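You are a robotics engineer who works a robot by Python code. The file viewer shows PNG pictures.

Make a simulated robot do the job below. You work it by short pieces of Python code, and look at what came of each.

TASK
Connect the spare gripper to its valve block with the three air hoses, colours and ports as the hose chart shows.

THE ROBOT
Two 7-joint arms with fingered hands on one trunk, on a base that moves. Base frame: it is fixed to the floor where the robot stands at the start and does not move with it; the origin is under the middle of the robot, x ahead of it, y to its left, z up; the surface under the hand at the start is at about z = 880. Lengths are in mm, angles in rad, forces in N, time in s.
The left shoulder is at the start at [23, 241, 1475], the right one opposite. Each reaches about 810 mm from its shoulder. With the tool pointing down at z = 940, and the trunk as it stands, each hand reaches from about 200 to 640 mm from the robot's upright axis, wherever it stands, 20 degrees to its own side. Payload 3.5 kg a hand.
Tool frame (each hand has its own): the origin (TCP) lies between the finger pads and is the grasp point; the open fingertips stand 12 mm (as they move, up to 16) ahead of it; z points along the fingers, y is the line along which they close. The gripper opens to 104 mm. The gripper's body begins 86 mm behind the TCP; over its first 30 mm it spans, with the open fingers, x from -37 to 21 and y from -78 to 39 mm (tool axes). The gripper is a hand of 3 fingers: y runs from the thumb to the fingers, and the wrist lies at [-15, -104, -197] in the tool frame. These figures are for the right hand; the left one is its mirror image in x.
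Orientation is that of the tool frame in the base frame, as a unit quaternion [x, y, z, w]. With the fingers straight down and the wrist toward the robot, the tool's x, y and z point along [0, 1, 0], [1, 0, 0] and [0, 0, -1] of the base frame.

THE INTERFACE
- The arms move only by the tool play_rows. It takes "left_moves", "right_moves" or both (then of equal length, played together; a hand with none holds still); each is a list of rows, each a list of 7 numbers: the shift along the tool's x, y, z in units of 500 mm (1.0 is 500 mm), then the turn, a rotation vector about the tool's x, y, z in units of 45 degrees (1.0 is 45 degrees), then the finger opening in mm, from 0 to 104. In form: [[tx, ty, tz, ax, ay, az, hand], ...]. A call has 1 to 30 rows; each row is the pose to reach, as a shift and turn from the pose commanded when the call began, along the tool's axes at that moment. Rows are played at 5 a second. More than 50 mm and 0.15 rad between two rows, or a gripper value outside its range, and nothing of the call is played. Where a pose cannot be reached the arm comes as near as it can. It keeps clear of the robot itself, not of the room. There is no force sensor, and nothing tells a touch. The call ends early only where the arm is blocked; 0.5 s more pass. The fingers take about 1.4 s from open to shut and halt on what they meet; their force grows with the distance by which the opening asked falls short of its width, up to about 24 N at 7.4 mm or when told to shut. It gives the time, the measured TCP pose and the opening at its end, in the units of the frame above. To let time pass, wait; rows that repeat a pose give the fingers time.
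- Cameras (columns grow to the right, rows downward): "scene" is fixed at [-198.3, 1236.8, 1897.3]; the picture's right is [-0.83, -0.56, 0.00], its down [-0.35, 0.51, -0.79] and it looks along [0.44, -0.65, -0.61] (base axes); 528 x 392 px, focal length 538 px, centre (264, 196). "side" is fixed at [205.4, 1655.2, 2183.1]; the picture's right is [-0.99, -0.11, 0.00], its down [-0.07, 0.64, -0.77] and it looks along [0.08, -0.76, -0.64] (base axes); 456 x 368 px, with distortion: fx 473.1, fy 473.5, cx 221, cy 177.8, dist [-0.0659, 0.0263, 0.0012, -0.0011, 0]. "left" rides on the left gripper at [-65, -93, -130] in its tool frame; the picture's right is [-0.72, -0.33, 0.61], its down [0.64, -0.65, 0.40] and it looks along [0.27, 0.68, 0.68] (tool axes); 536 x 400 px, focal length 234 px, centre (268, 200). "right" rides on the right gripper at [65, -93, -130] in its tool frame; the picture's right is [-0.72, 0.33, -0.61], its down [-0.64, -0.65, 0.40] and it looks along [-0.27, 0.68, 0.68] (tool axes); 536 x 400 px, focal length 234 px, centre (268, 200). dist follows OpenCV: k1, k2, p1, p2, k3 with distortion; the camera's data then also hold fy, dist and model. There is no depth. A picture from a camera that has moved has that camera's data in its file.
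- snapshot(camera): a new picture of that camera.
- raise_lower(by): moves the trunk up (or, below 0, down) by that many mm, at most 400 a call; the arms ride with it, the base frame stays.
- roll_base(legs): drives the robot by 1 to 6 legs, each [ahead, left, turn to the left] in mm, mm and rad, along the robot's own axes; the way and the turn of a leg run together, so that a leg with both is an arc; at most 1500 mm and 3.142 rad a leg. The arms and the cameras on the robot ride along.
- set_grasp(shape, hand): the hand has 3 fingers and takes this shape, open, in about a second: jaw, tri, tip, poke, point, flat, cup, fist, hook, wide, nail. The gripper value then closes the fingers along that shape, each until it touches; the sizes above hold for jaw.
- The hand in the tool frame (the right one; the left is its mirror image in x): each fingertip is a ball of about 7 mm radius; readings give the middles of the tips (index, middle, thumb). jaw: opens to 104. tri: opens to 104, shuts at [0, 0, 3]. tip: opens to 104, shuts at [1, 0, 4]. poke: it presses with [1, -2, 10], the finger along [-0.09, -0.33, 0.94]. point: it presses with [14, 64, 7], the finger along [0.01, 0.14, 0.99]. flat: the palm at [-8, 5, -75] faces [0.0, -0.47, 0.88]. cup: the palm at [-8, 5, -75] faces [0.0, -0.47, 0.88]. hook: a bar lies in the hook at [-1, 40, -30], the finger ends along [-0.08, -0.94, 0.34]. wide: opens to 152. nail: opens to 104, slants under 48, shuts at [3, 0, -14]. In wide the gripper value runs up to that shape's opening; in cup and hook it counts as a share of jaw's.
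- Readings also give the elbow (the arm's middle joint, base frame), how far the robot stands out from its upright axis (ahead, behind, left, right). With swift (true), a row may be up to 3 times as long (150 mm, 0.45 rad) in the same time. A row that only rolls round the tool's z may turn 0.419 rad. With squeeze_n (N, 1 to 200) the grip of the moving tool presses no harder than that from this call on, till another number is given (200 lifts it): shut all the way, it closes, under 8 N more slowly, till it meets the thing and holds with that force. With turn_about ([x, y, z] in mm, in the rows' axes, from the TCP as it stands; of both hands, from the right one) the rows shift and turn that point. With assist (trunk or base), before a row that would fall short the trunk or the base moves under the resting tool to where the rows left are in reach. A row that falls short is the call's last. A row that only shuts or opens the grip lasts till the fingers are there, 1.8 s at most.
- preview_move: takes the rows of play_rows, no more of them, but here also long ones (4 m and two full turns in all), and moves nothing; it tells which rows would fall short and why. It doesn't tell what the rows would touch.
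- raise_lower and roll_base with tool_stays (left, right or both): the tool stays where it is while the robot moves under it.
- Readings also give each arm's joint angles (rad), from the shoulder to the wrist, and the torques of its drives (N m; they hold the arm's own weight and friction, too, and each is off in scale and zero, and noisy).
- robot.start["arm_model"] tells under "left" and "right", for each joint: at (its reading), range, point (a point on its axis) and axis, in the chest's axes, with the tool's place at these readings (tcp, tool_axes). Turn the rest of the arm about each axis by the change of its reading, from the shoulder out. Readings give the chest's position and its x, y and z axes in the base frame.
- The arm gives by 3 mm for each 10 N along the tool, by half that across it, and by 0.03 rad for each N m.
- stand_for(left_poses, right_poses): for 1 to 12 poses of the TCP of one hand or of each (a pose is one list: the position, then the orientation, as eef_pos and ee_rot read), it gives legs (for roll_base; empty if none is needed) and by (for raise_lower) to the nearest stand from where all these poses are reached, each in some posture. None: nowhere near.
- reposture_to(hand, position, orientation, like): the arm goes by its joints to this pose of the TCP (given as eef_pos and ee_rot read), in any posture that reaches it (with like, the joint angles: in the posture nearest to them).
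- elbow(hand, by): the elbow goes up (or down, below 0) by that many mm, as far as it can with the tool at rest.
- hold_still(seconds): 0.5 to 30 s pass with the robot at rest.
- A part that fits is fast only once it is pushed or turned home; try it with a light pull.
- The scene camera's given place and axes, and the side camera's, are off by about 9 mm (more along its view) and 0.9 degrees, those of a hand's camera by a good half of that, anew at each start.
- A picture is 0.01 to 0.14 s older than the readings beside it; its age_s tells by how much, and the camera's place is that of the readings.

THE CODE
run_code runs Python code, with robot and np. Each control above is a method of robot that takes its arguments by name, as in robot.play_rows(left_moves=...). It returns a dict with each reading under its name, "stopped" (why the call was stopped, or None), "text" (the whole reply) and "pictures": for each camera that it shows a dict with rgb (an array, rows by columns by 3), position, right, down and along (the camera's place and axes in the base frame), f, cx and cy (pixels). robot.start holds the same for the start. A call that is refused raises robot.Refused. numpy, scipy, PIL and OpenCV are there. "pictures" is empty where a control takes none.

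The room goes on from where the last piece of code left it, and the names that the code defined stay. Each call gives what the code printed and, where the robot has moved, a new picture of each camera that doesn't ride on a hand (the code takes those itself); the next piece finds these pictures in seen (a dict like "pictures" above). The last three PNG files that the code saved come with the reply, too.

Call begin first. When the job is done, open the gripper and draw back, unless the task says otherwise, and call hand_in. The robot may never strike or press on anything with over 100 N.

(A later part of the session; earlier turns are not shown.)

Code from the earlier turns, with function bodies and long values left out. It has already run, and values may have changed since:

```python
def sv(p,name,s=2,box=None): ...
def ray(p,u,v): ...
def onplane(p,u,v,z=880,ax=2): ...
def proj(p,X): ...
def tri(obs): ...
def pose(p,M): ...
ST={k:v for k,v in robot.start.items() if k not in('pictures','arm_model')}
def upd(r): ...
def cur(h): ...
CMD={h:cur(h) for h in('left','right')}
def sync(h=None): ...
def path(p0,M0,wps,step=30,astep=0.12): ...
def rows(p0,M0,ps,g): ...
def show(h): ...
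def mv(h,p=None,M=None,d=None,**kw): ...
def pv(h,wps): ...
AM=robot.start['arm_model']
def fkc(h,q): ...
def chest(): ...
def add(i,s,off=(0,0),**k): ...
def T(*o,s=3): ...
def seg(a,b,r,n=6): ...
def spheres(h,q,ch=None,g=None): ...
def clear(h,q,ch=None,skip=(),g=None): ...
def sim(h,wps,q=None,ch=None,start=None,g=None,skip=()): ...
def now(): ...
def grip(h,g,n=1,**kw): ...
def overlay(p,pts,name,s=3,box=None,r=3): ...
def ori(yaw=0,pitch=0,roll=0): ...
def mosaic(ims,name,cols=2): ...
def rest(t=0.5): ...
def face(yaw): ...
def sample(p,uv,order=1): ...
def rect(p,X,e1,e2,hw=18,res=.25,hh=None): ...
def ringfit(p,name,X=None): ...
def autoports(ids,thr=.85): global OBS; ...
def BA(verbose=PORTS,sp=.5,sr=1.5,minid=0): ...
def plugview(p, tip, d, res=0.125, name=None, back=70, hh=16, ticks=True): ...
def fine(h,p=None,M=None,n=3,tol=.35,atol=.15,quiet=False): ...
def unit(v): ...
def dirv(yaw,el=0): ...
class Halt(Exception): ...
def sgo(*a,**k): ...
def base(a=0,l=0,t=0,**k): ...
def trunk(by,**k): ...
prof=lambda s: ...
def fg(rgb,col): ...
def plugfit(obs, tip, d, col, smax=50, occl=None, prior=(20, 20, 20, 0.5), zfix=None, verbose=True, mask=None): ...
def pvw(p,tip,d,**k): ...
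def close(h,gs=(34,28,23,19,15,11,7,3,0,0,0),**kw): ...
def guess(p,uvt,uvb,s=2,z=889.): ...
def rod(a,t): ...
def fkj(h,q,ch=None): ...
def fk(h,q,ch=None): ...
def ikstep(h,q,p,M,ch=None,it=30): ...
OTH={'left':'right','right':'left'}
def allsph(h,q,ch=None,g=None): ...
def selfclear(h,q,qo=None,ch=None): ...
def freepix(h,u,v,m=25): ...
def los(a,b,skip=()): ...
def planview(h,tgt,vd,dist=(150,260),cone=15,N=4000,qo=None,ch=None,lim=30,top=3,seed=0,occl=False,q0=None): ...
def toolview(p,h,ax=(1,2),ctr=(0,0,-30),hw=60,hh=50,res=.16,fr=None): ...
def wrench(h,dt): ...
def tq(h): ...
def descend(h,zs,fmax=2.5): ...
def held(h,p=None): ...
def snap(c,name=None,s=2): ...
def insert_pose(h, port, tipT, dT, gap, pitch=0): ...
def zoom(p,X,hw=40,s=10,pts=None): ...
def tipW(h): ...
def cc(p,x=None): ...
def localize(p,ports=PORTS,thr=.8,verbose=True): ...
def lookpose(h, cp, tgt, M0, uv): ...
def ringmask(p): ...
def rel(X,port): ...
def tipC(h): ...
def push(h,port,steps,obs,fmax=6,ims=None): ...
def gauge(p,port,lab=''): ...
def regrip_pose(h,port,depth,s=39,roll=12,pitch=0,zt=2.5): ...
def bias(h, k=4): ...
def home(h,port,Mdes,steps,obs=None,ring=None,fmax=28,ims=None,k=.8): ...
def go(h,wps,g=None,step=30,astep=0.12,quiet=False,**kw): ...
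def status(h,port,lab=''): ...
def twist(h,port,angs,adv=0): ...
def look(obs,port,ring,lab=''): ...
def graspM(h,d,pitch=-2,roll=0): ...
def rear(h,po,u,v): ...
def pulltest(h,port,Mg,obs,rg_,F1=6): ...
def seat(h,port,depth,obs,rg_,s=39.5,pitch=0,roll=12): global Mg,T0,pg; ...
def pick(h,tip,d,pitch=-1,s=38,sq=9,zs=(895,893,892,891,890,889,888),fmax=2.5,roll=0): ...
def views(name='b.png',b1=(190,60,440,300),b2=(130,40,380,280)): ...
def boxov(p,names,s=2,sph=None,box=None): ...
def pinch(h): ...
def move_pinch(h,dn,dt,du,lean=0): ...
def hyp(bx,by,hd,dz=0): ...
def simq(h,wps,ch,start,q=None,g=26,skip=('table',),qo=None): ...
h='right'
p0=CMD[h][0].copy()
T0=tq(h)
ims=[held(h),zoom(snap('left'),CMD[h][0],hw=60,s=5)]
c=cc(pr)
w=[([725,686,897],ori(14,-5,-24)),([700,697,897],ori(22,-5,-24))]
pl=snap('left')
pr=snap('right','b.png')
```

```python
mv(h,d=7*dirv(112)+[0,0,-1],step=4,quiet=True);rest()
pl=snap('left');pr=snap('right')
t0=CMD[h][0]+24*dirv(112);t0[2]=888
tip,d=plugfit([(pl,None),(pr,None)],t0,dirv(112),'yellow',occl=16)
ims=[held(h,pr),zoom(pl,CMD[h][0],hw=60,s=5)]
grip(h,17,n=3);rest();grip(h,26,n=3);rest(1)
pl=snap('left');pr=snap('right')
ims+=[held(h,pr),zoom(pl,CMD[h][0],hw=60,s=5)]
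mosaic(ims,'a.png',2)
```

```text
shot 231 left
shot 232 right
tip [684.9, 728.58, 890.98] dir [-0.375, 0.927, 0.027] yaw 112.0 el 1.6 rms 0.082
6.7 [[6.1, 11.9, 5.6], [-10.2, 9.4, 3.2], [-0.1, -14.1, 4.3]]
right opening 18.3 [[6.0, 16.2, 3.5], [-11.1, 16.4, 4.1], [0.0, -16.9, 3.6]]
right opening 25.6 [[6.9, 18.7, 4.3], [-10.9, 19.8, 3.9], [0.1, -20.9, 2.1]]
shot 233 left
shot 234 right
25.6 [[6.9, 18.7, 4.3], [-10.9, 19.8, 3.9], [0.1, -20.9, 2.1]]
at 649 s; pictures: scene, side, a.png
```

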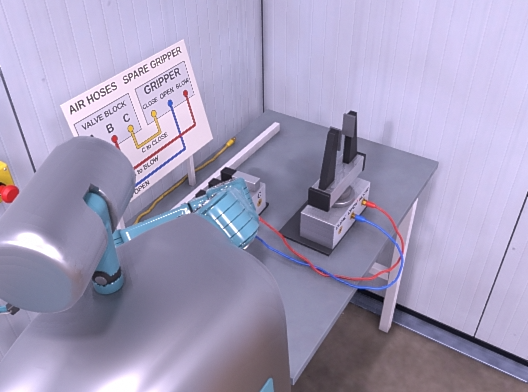

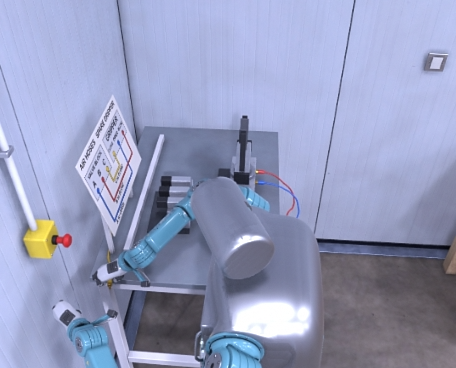

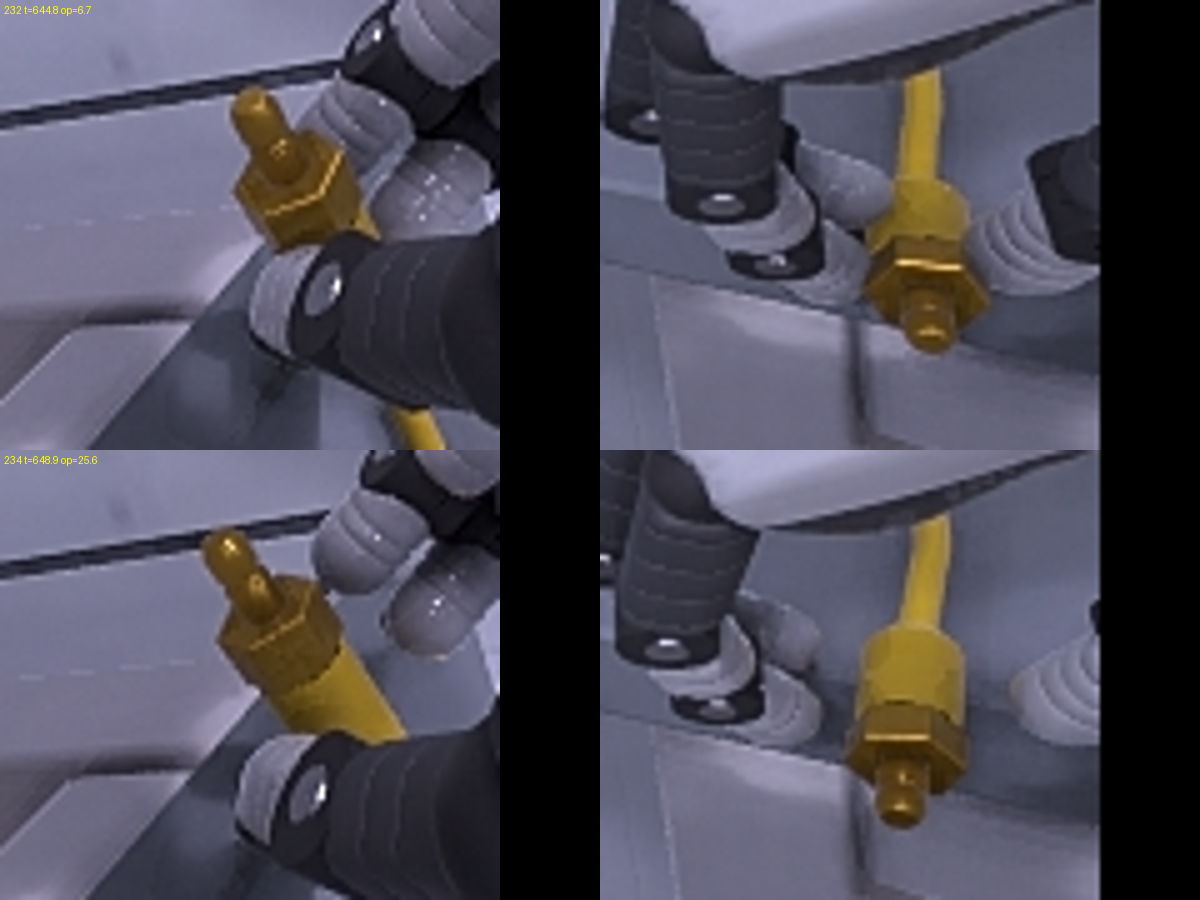

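```python
tip,d=plugfit([(pl,None),(pr,None)],tip+[2,0,-4],unit(d+[0,0,-.08]),'yellow',occl=34)
mosaic([pvw(pl,tip,d),pvw(pr,tip,d)],'a.png',2)
def graspR(tip,d,s,lean,pitch=0,zt=2.5):
    yaw=np.degrees(np.arctan2(d[1],d[0]))-90;el=np.degrees(np.arcsin(d[2]))
    M=ori(yaw,pitch,lean+el);return tip-s*d-M@np.array([0,-.4,zt]),M
for lean in(8,12):
    pg,Mg=graspR(tip,d,33,lean);print(pg,Mg.T@d,[ (pg+Mg@np.array(x)).round(1) for x in([6,20,4],[-11,20,4],[0,-21,3])])
    sim(h,[(pg+[0,0,12],Mg),(pg,Mg)],skip=('table',))
```

```text
tip [689.0, 729.38, 884.07] dir [-0.289, 0.95, -0.118] yaw 106.9 el -6.8 rms 0.078
[698.9 698.1 890.5] [1.  0.  0.1] [array([716.3, 709.7, 886.6]), array([721.2, 693.5, 886.2]), array([678.8, 692. , 887.5])]
sim right ikerr 0.001 q [0.85, 0.95, -1.18, 1.73, 0.74, -0.8, 0.63] elbow [ 388.6  484.6 1156. ] [(12, 'wrist', 'ch0'), (16, 'wrist', 'ch1'), (22, 'wrist', 'ch2'), (27, 'palm', 'ch0'), (32, 'wrist', 'ch3')]
[699.  697.9 890.5] [1.  0.  0.2] [array([716.3, 709.8, 887. ]), array([721.2, 693.6, 885.5]), array([678.8, 692.1, 887.5])]
sim right ikerr 0.001 q [0.85, 0.97, -1.18, 1.7, 0.85, -0.73, 0.58] elbow [ 386.9  481.6 1159.4] [(4, 'wrist', 'ch0'), (8, 'wrist', 'ch1'), (14, 'wrist', 'ch2'), (19, 'palm', 'ch0'), (26, 'wrist', 'ch3')]
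at 649 s; pictures: a.png
```

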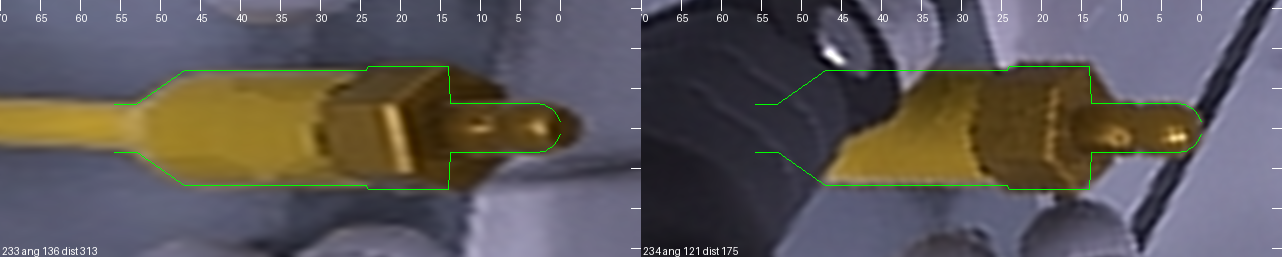

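```python
for lean,pt in((10,-10),(10,-16),(12,-20),(10,-24)):
    pg,Mg=graspR(tip,d,32.5,lean,pt);print(lean,pt,pg,[ (pg+Mg@np.array(x)).round(1).tolist() for x in([6,20,4],[-11,20,4],[0,-21,3])])
    q=sim(h,[(pg+[0,4,8],Mg),(pg,Mg)],skip=('table',))
    print([c for c in clear(h,q) if c[2]=='table'][:4],selfclear(h,q))
```

```text
10 -10 [698.4 698.4 890.4] [[716.0, 710.2, 890.3], [721.1, 694.0, 889.4], [679.1, 692.7, 883.8]]
sim right ikerr 0.001 q [0.74, 1.02, -1.17, 1.79, 0.51, -0.58, 0.81] elbow [ 364.6  471.6 1154.7] [(28, 'wrist', 'ch0'), (34, 'palm', 'ch0'), (34, 'wrist', 'ch1'), (44, 'wrist', 'ch2'), (47, 'palm', 'ch1')]
[(-2, 'thumb', 'table'), (3, 'fing', 'table'), (69, 'palm', 'table'), (101, 'wrist', 'table')] (167, 212)
10 -16 [698.1 698.3 890.4] [[715.7, 710.1, 892.4], [720.9, 694.0, 891.5], [679.6, 692.8, 881.8]]
sim right ikerr 0.001 q [0.65, 1.04, -1.12, 1.8, 0.29, -0.49, 0.97] elbow [ 350.1  468.4 1148.3] [(39, 'palm', 'ch0'), (41, 'wrist', 'ch0'), (48, 'wrist', 'ch1'), (53, 'palm', 'ch1'), (59, 'wrist', 'ch2')]
[(-2, 'thumb', 'table'), (4, 'fing', 'table'), (68, 'palm', 'table'), (90, 'cam', 'table')] (170, 213)
12 -20 [698.  698.2 890.4] [[715.3, 710.0, 894.0], [720.7, 694.0, 892.5], [680.0, 693.0, 880.4]]
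sim right ikerr 0.001 q [0.57, 1.04, -1.07, 1.79, 0.16, -0.39, 1.08] elbow [ 339.3  466.8 1143.3] [(39, 'palm', 'ch0'), (46, 'wrist', 'ch0'), (54, 'palm', 'ch1'), (55, 'wrist', 'ch1'), (66, 'wrist', 'ch2')]
[(-2, 'thumb', 'table'), (5, 'fing', 'table'), (67, 'palm', 'table'), (81, 'wrist', 'table')] (173, 214)
10 -24 [697.8 698.2 890.4] [[714.9, 709.9, 895.1], [720.2, 693.8, 894.3], [680.6, 693.1, 879.1]]
sim right ikerr 0.0 q [0.48, 1.02, -0.99, 1.8, -0.08, -0.38, 1.22] elbow [ 327.8  469.6 1131.8] [(44, 'palm', 'ch0'), (56, 'wrist', 'ch0'), (59, 'palm', 'ch1'), (64, 'wrist', 'ch1'), (75, 'palm', 'ch2')]
[(-2, 'thumb', 'table'), (6, 'fing', 'table'), (65, 'palm', 'table'), (72, 'cam', 'table')] (174, 211)
at 649 s; pictures: none, as the robot has not moved
```

```python
pg,Mg=graspR(tip,d,32.5,10,-10)
mv(h,d=[1,2,14],step=7,quiet=True)
sgo(h,[(pg+[0,4,18],Mg)],lim=15,step=10,astep=.08)
bias(h);grip(h,24,n=4)
T0=tq(h)
mv(h,pg+[0,1,6],step=5,quiet=True);mv(h,pg,step=3);rest();print(wrench(h,tq(h)-T0))
pl=snap('left');pr=snap('right')
tip,d=plugfit([(pl,None),(pr,None)],tip,d,'yellow',occl=24)
pc,Mc=cur(h);print('tipT',Mc.T@(tip-pc),'dT',Mc.T@d,'at s=32.5',Mc.T@(tip-32.5*d-pc))
mosaic([held(h,pr),zoom(pl,CMD[h][0],hw=60,s=5)],'a.png',2)
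```

```text
right t 651.8 pos [696.5 702.4 909.2] err [-1.9  0.   0.8] rot err deg [ 0.3 -0.1 -0.2] open 25.6 elbow [364.4, 468.6, 1158.4] q [0.74, 1.03, -1.13, 1.84, 0.54, -0.64, 0.8]
  clear [(14, 'thumb', 'table'), (20, 'fing', 'table'), (30, 'wrist', 'ch0'), (31, 'palm', 'ch0')]
bias [ 0.2 -0.5  0.1] [0.4 0.4 0.5]
right opening 24.8 [[6.9, 18.7, 4.3], [-11.1, 19.4, 3.6], [-0.3, -19.6, 3.0]]
right t 656.8 pos [697.  699.7 890.1] err [-1.4  1.3 -0.3] rot err deg [ 0.3 -0.1 -0.2] open 24.8 elbow [360.9, 474.2, 1147.7] q [0.71, 1.01, -1.13, 1.79, 0.51, -0.6, 0.8]
[ 1.9  0.6 -1.2]
shot 235 left
shot 236 right
tip [689.35, 728.84, 883.62] dir [-0.277, 0.949, -0.152] yaw 106.3 el -8.7 rms 0.098
tipT [29.7  0.3  8.4] dT [ 1.  -0.   0.2] at s=32.5 [-2.   0.9  1.6]
24.8 [[6.9, 18.7, 4.3], [-11.1, 19.4, 3.6], [-0.3, -19.6, 3.0]]
at 657 s; pictures: scene, side, a.png
```

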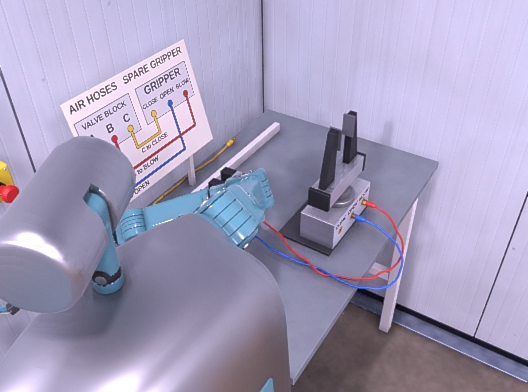

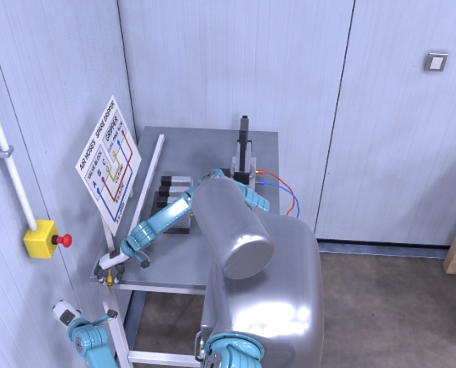

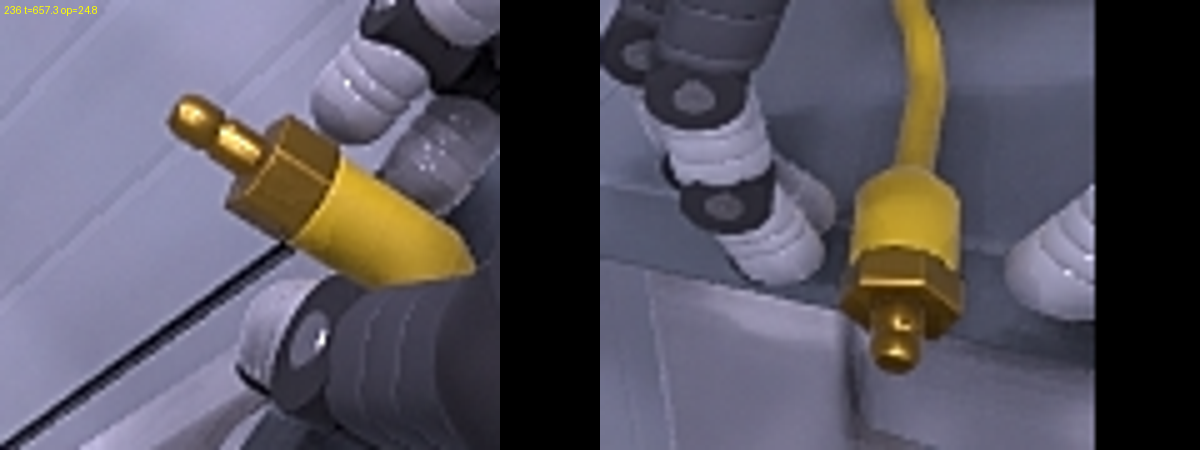

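```python
mv(h,d=CMD[h][1]@np.array([-1.5,1,-.6]),quiet=True)
grip(h,0,squeeze_n=16);rest();ims=[held(h),zoom(snap('left'),CMD[h][0],hw=60,s=5)]
mv(h,d=[-3,10,12],step=5,quiet=True);rest(1)
pl=snap('left');pr=snap('right')
tip,d=plugfit([(pl,None),(pr,None)],tip+[-3,10,12],d,'yellow',occl=24)
pc,Mc=cur(h);tipT=Mc.T@(tip-pc);dT=Mc.T@d;print('tipT',tipT,'dT',dT.round(3).tolist(),'at s=32.5',tipT-32.5*dT)
ims+=[held(h,pr),zoom(pl,CMD[h][0],hw=60,s=5)];mosaic(ims,'a.png',2)
```

```text
right opening 11.4 [[6.3, 10.7, 4.3], [-10.9, 11.2, 3.6], [-0.7, -14.2, 2.4]]
shot 237 right
10.1 [[6.2, 9.8, 2.6], [-10.0, 11.5, 3.6], [-0.4, -12.8, 3.0]]
shot 238 left
shot 239 left
shot 240 right
tip [685.45, 738.15, 893.96] dir [-0.252, 0.944, -0.21] yaw 105.0 el -12.2 rms 0.117
tipT [32.7 -2.8  8.5] dT [0.963, -0.008, 0.271] at s=32.5 [ 1.5 -2.5 -0.3]
10.2 [[7.5, 10.1, 2.3], [-10.0, 11.5, 3.6], [-0.4, -12.8, 3.0]]
at 662 s; pictures: scene, side, a.png
```

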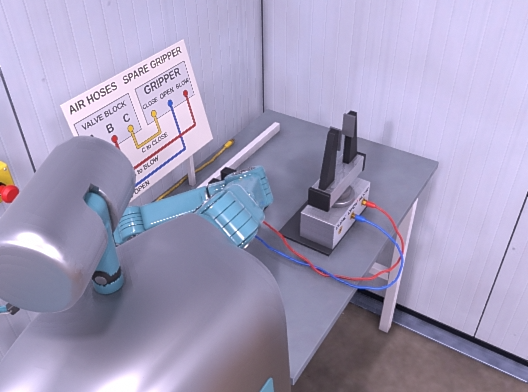

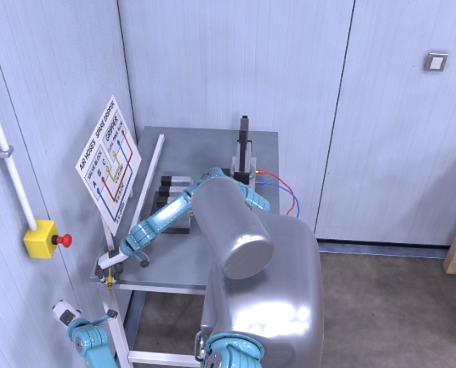

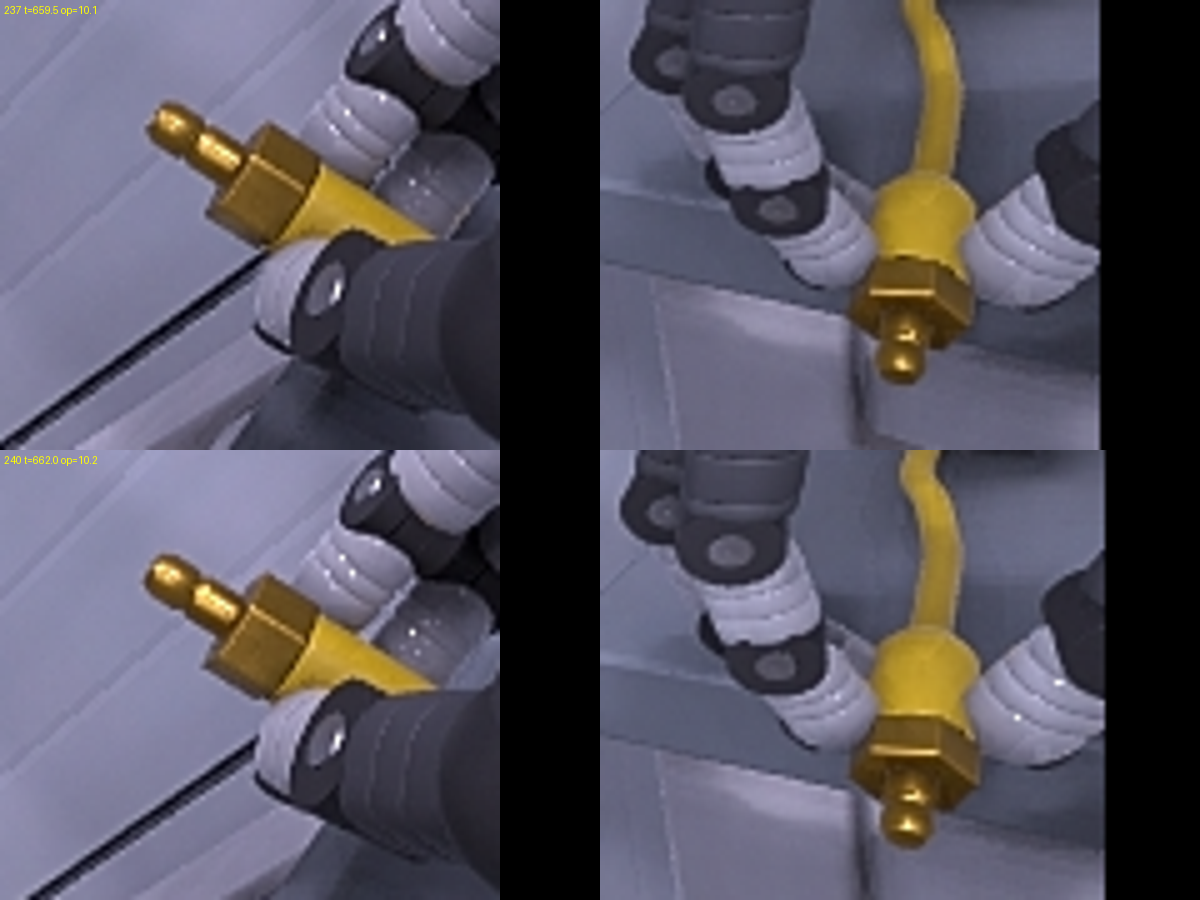

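```python
wl=[([700,1030,1000],ori(-19,-20,-15)),([650,1230,1020],ori(-15,-20,-15))]
sgo('left',wl,lim=40)
w=[([670,760,925],ori(20,-10,3)),([630,840,975],ori(24,-10,15)),([605,890,1010],ori(25,-10,20))]
q=sim(h,w,skip=('table',));print(selfclear(h,q))
T0=tq(h)
sgo(h,w,lim=25,step=10,astep=.05,n=8);rest()
pr=snap('right','a.png');pl=snap('left','b.png');print(ST['right_opening'])
```

```text
left t 666.8 pos [ 651.4 1227.4 1021.4] err [ 1.4 -2.6  1.4] rot err deg [-0.2 -0.2 -0.2] open 0.2 elbow [286.0, 1485.6, 1226.4] q [0.49, 1.38, -0.79, 2.13, 0.78, -0.37, 0.81]
  clear [(173, 'fing', 'wallB'), (185, 'palm', 'wallB'), (198, 'thumb', 'wallB'), (255, 'wrist', 'wallB')]
sim right ikerr 0.0 q [0.83, 0.85, -1.11, 2.24, 0.64, -0.94, 1.0] elbow [ 403.4  505.6 1139.6] [(47, 'wrist', 'ch0'), (51, 'wrist', 'ch1'), (53, 'palm', 'ch0'), (57, 'wrist', 'ch2'), (61, 'palm', 'ch1')]
(308, 112)
right t 673.8 pos [ 603.7  891.4 1009.9] err [-1.3  1.4 -0.1] rot err deg [ 0.1 -0.   0.2] open 10.1 elbow [406.0, 506.8, 1134.9] q [0.82, 0.84, -1.1, 2.25, 0.63, -0.95, 0.99]
  clear [(101, 'palm', 'estop'), (117, 'fing', 'estop'), (126, 'upper', 'valves'), (132, 'fore', 'valves')]
shot 241 right
shot 242 left
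10.1
at 674 s; pictures: scene, side, a.png, b.png
```

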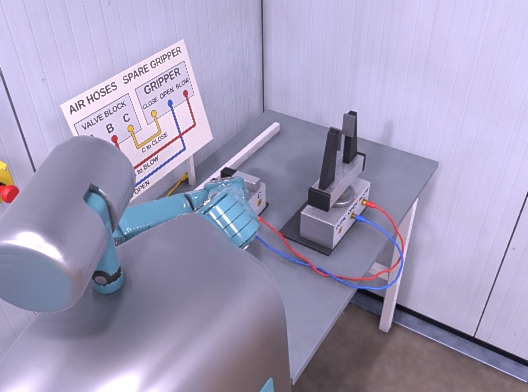

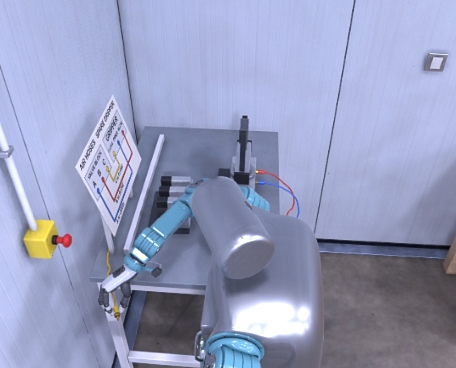

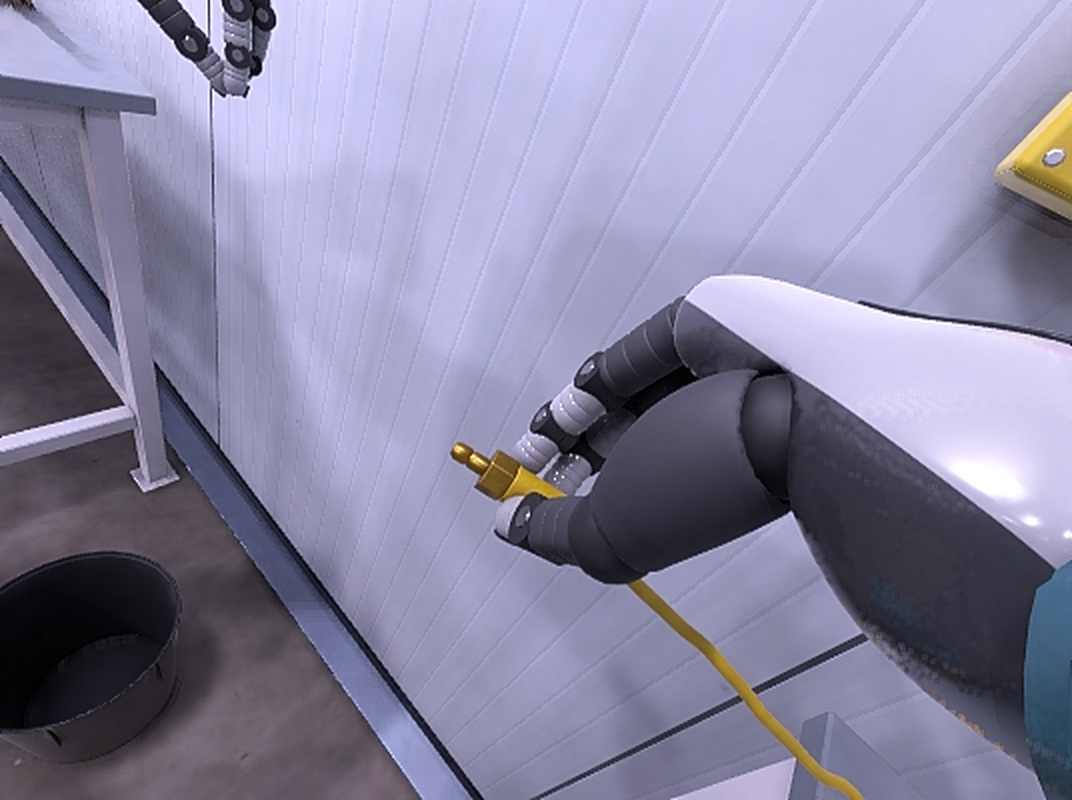

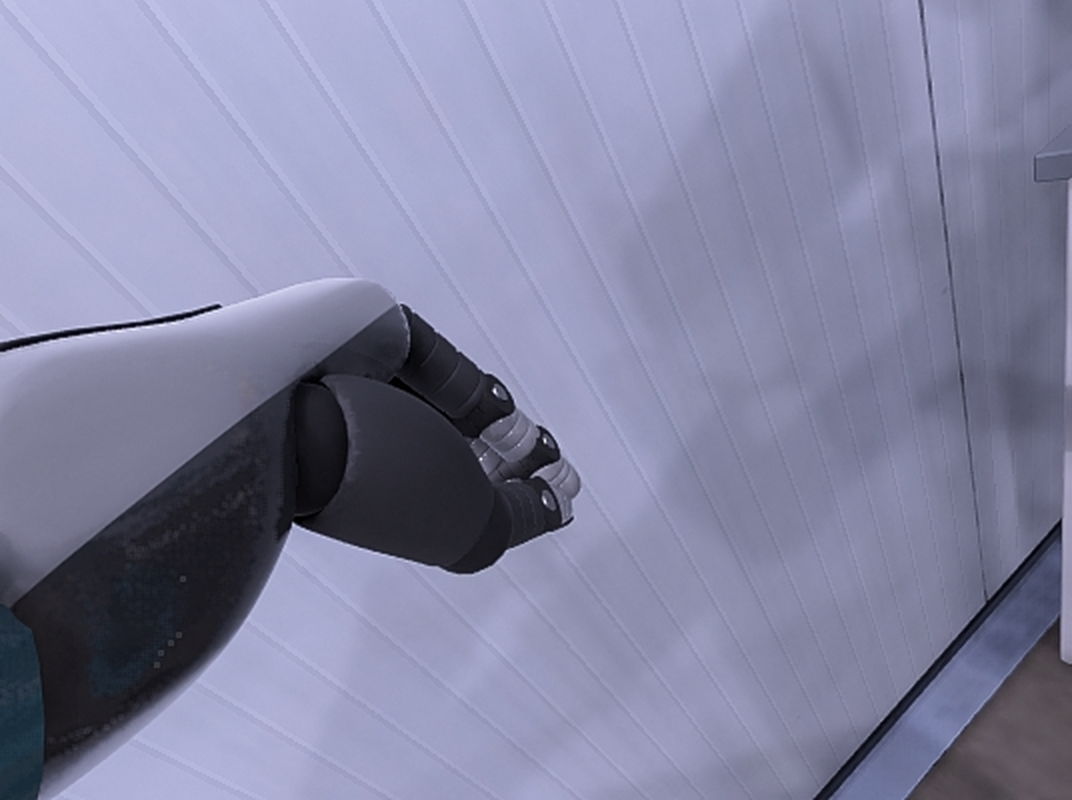

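```python
p_,M_=lookpose('left',[560,1330,1170],[735,600,900],ori(-60,-25,-15),(440,120))
print(p_);q=sim('left',[(p_,M_)]);print(selfclear('left',q))
sgo('left',[(p_,M_)],lim=40)
base(-70,40,0)
trunk(110)
rest();pl=snap('left','b.png');print(ST['right_opening'])
zoom(pl,[735,600,900],hw=70,s=7).save('a.png')
```

```text
[ 696.5 1253.9 1096.8]
sim left ikerr 0.0 q [0.76, 1.26, -0.74, 1.68, 2.3, -0.72, -0.93] elbow [ 323.7 1476.9 1217.6] [(130, 'fing', 'wallB'), (139, 'palm', 'wallB'), (150, 'thumb', 'wallB'), (180, 'wrist', 'wallB'), (208, 'fore', 'wallB')]
(344, 239)
left t 676.5 pos [ 697.8 1252.6 1098.4] err [ 1.3 -1.3  1.6] rot err deg [ 0.1 -0.2  0.1] open 0.2 elbow [322.9, 1472.9, 1212.0] q [0.73, 1.25, -0.7, 1.68, 2.27, -0.73, -0.91]
  clear [(129, 'fing', 'wallB'), (138, 'palm', 'wallB'), (150, 'thumb', 'wallB'), (180, 'wrist', 'wallB')]
left [ 626.7 1292.9 1097.2] elbow [253.5, 1512.8, 1213.7] [(199, 'fing', 'wallB'), (208, 'palm', 'wallB'), (219, 'thumb', 'wallB')]
right [ 532.9  929.9 1010.4] elbow [330.0, 547.2, 1135.4] [(172, 'palm', 'estop'), (183, 'fing', 'estop'), (185, 'upper', 'valves')]
base [124.2, 994.3, -0.001] chest [149.9, 993.5, 1291.1] out [538.0, 240.0, 588.0, 519.0]
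left [ 627.5 1292.6 1206.9] elbow [254.8, 1472.4, 1249.4] [(199, 'fing', 'wallB'), (208, 'palm', 'wallB'), (219, 'thumb', 'wallB')]
right [ 533.6  930.8 1119.1] elbow [301.3, 570.9, 1207.3] [(167, 'fing', 'estop'), (167, 'palm', 'estop'), (211, 'thumb', 'estop')]
base [123.8, 994.5, -0.001] chest [133.5, 992.9, 1399.4] out [539.0, 240.0, 550.0, 496.0]
shot 243 left
10.2
at 680 s; pictures: scene, side, b.png, a.png
```

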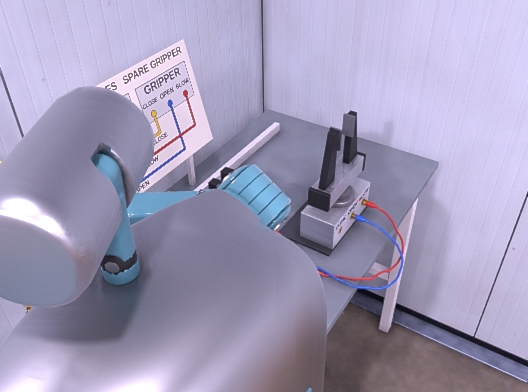

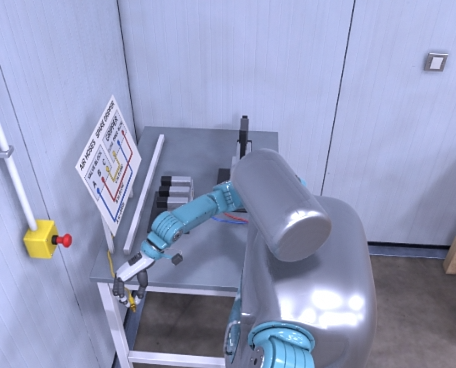

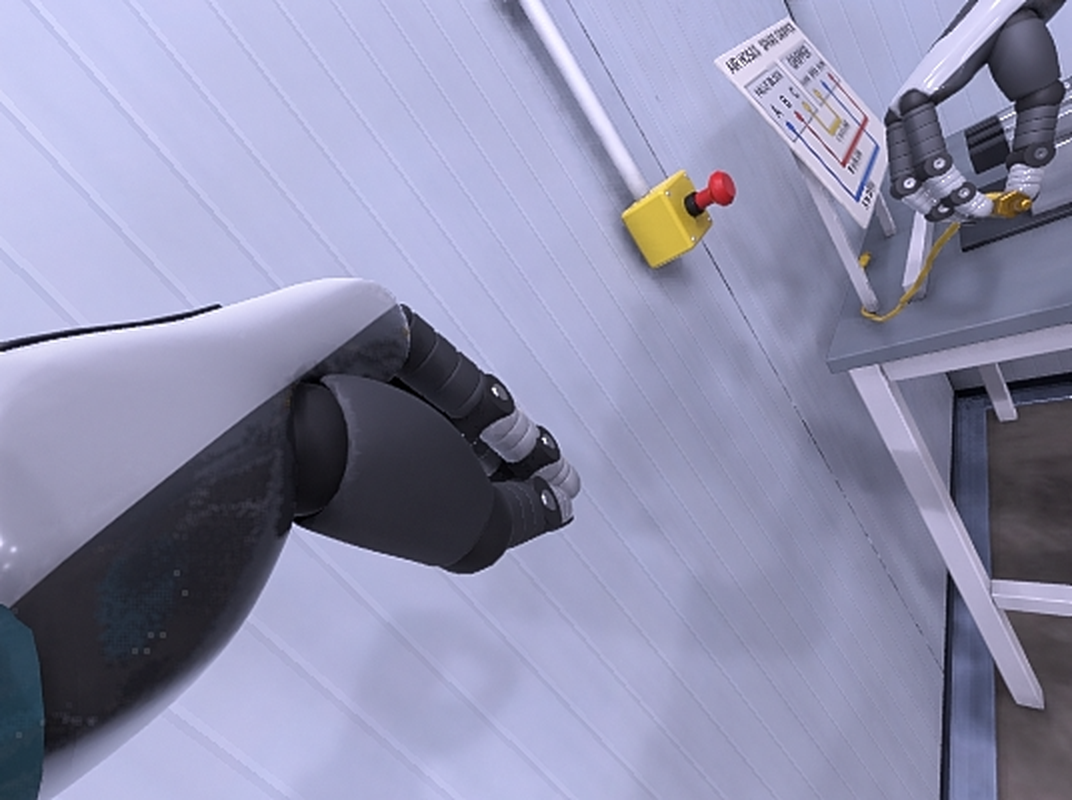

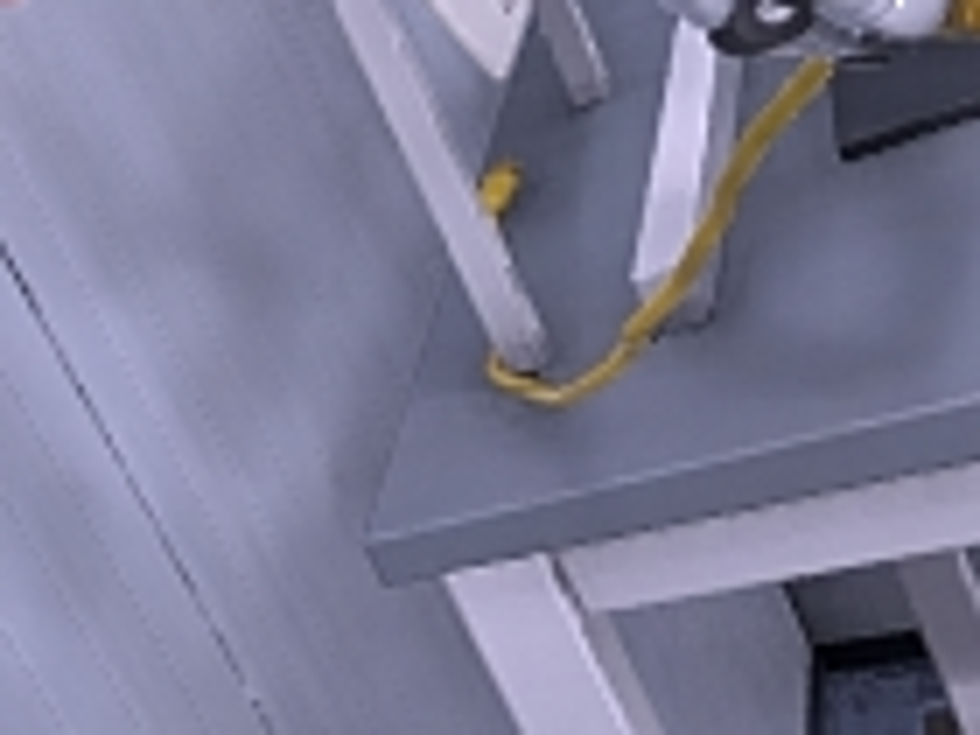

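```python
print(onplane(cc(pl),865/2,260/2,887))
w=[([545,990,1160],ori(22,-10,25)),([550,1030,1200],ori(22,-10,25))]
q=sim(h,w);print(selfclear(h,q))
sgo(h,w,lim=25,step=10,astep=.05,n=12);rest()
pl=snap('left','b.png');print(ST['right_opening'])
zoom(pl,[735,600,900],hw=70,s=7).save('a.png')
```

```text
[770.  363.4 887. ]
sim right ikerr 0.0 q [0.82, 0.37, -0.87, 2.09, 0.64, -1.32, 0.95] elbow [ 374.4  666.5 1208.9] [(166, 'palm', 'estop'), (168, 'fing', 'estop'), (205, 'wrist', 'estop'), (213, 'thumb', 'estop'), (236, 'fore', 'estop')]
(237, 120)
right t 684.8 pos [ 549.3 1028.1 1200.2] err [-0.7 -1.9  0.2] rot err deg [ 0.  -0.2  0.1] open 10.1 elbow [372.3, 666.7, 1207.7] q [0.81, 0.37, -0.86, 2.1, 0.63, -1.32, 0.94]
  clear [(188, 'palm', 'estop'), (199, 'fing', 'estop'), (213, 'wrist', 'estop'), (240, 'thumb', 'estop')]
shot 244 left
9.8
at 685 s; pictures: scene, side, b.png, a.png
```

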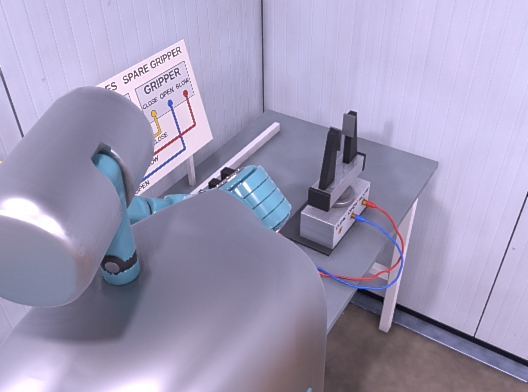

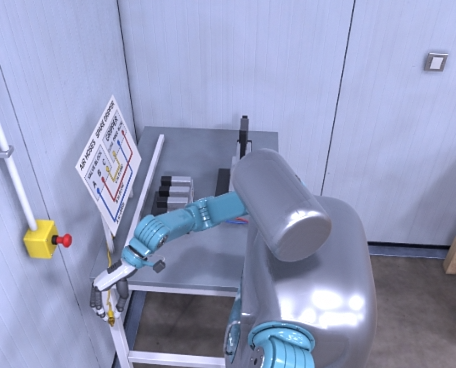

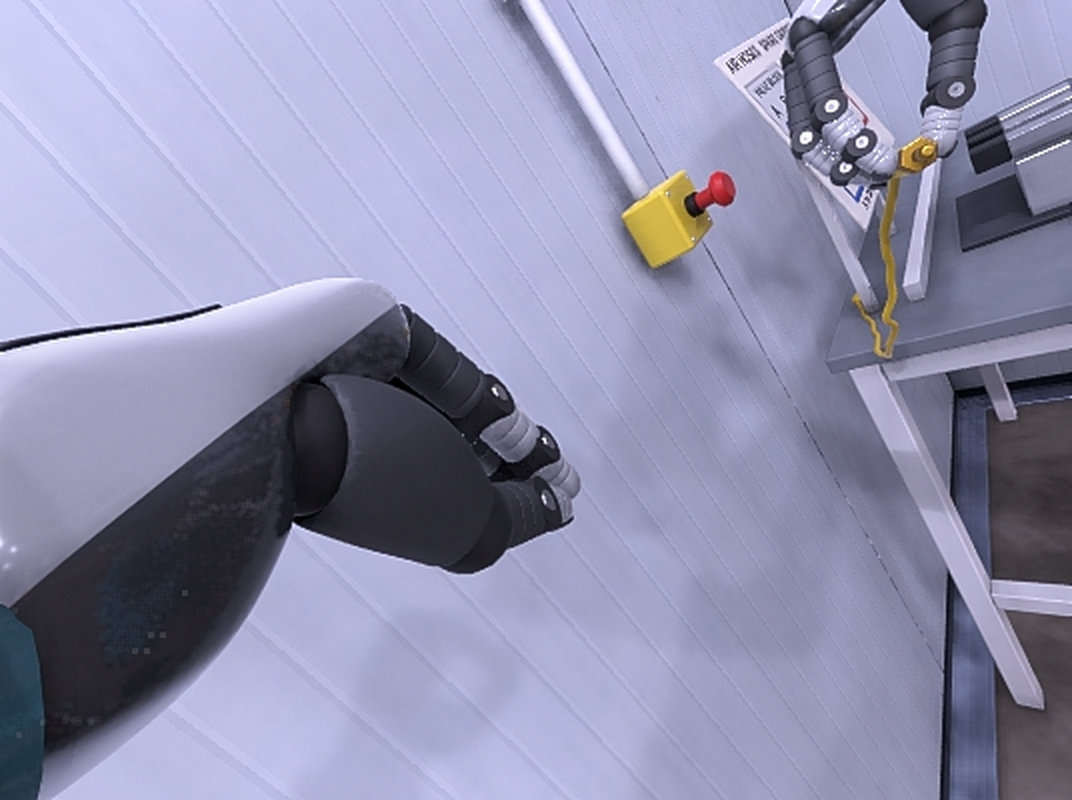

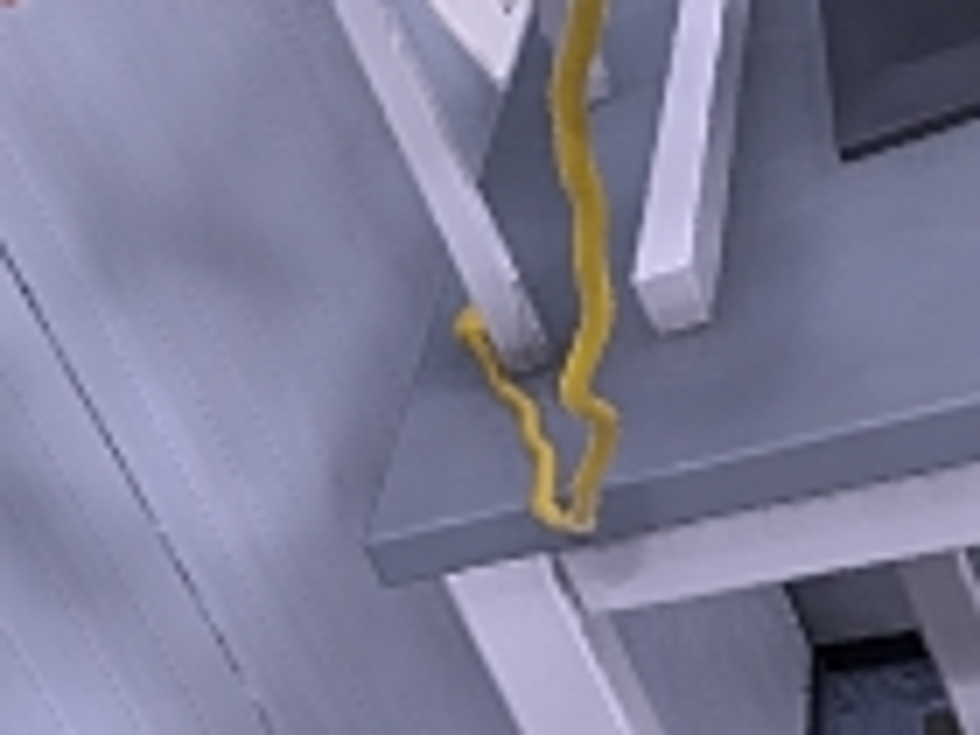

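```python
print(onplane(cc(pl),857/2,299/2,887))
trunk(90)
pl=snap('left');ims=[zoom(pl,[735,600,900],hw=50,s=7)]
base(-100,-20,0)
rest();pl=snap('left','b.png');print(ST['right_opening'])
ims.append(zoom(pl,[735,600,900],hw=50,s=7));mosaic(ims,'a.png',2)
```

```text
[759.5 520.1 887. ]
left [ 627.4 1292.6 1297.1] elbow [264.4, 1446.8, 1310.7] [(199, 'fing', 'wallB'), (209, 'palm', 'wallB'), (220, 'thumb', 'wallB')]
right [ 551.4 1029.3 1290.5] elbow [356.1, 690.7, 1275.4] [(214, 'fing', 'estop'), (214, 'palm', 'estop'), (246, 'thumb', 'estop')]
base [123.8, 994.5, -0.001] chest [127.3, 992.8, 1491.2] out [538.0, 240.0, 531.0, 372.0]
shot 245 left
left [ 527.  1271.5 1298.8] elbow [165.2, 1425.9, 1311.5] [(300, 'fing', 'wallB'), (309, 'palm', 'wallB'), (321, 'thumb', 'wallB')]
right [ 449.  1006.7 1291.5] elbow [254.6, 671.4, 1277.0] [(282, 'fing', 'estop'), (286, 'palm', 'estop'), (318, 'thumb', 'estop')]
base [25.2, 964.9, 0.007] chest [26.3, 970.7, 1491.1] out [537.0, 240.0, 531.0, 371.0]
shot 246 left
10.6
at 690 s; pictures: scene, side, b.png, a.png
```

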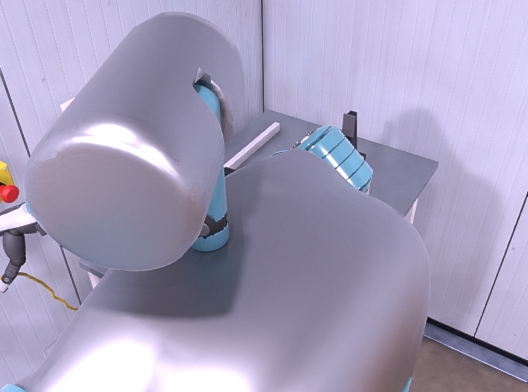

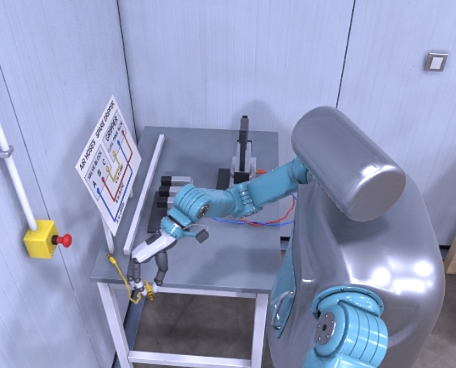

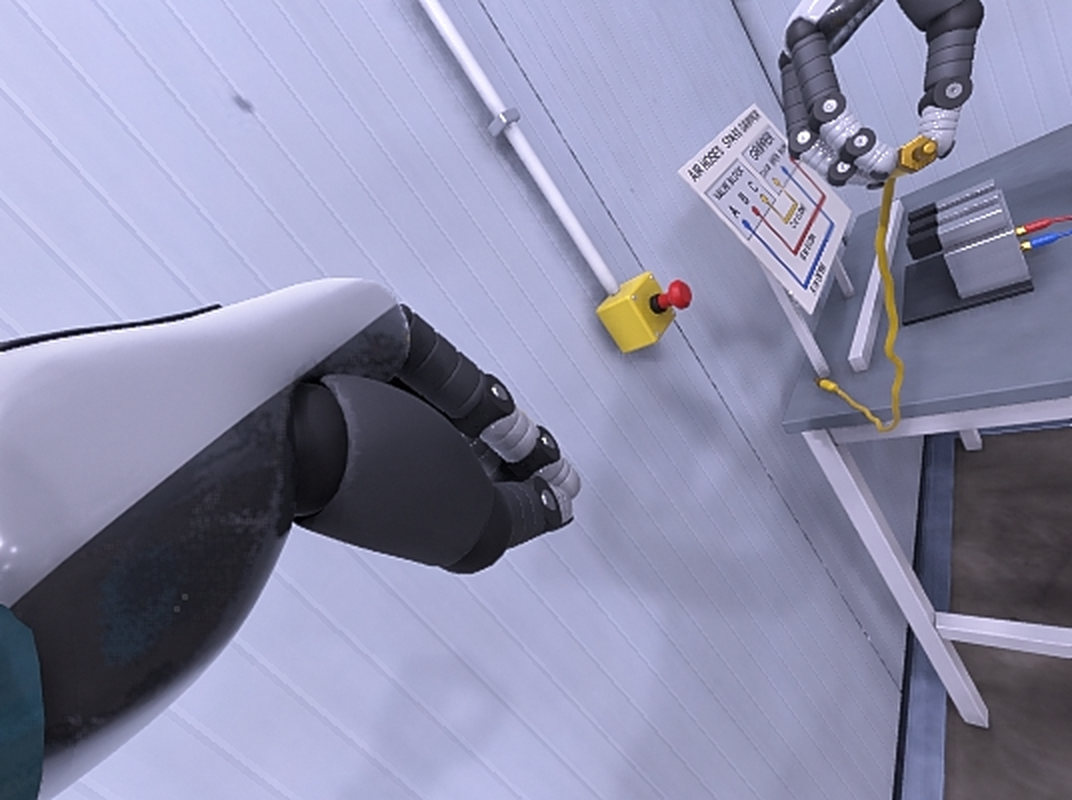

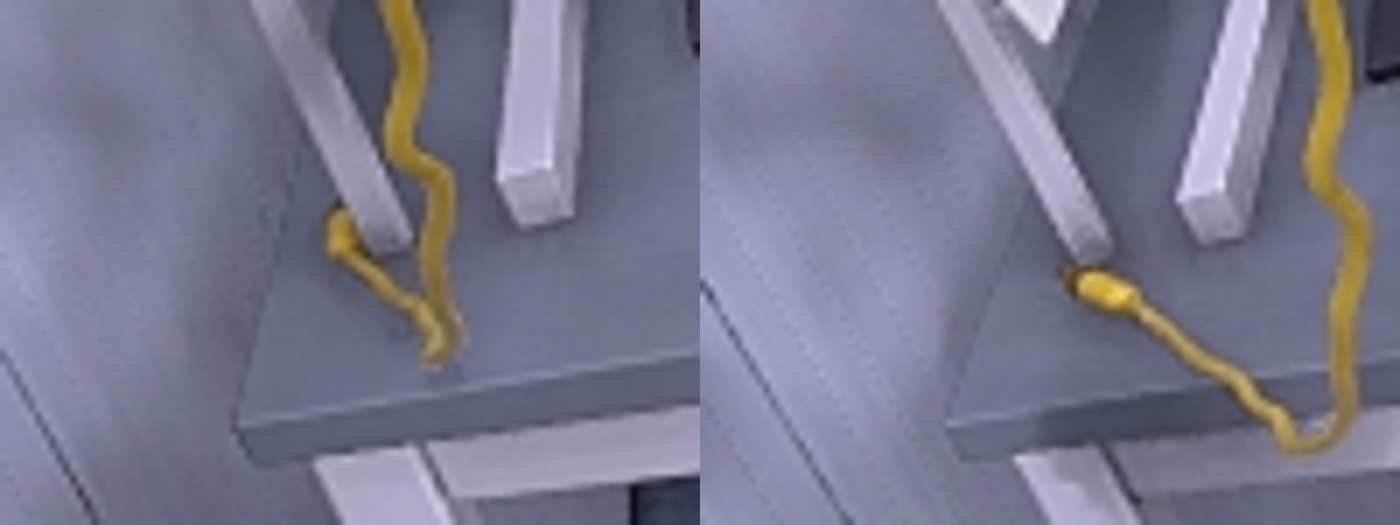

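```python
print('F',onplane(cc(pl),826/2,385/2,887))
ps=snap('side');print('wood',onplane(cc(ps),447,272,0))
base(-115,-130,0)
base(-75,-150,0)
base(-35,-110,0)
rest();pl=snap('left','b.png');print(ST['right_opening'])
```

```text
F [718.5 606.5 887. ]
shot 247 side
wood [-908.4 -222.1    0. ]
left [ 413.  1142.8 1297.2] elbow [50.0, 1295.1, 1310.7] [(412, 'fing', 'estop'), (412, 'fing', 'wallB'), (421, 'palm', 'wallB')]
right [ 336.4  878.5 1290.4] elbow [143.9, 538.2, 1276.6] [(270, 'upper', 'gfing'), (276, 'fore', 'gfing'), (301, 'upper', 'grail')]
base [-88.0, 842.2, 0.011] chest [-85.3, 842.5, 1491.3] out [539.0, 240.0, 532.0, 370.0]
left [ 339.8  994.9 1297.3] elbow [-21.8, 1147.7, 1313.7] [(397, 'fing', 'estop'), (414, 'thumb', 'estop'), (429, 'palm', 'estop')]
right [ 263.7  729.4 1290.6] elbow [69.8, 388.2, 1279.3] [(199, 'upper', 'gfing'), (205, 'fore', 'gfing'), (252, 'upper', 'grail')]
base [-161.2, 691.7, 0.004] chest [-159.1, 693.7, 1490.3] out [538.0, 240.0, 532.0, 370.0]
left [ 304.7  882.3 1297.9] elbow [-55.5, 1038.0, 1311.7] [(411, 'fing', 'estop'), (427, 'thumb', 'estop'), (434, 'palm', 'estop')]
right [ 228.2  618.6 1291.6] elbow [34.6, 281.5, 1275.7] [(192, 'upper', 'gfing'), (197, 'fore', 'gfing'), (257, 'upper', 'grail')]
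base [-196.2, 588.6, 0.008] chest [-195.0, 582.2, 1490.4] out [538.0, 240.0, 530.0, 372.0]
shot 248 left
9.9
at 696 s; pictures: scene, side, b.png
```

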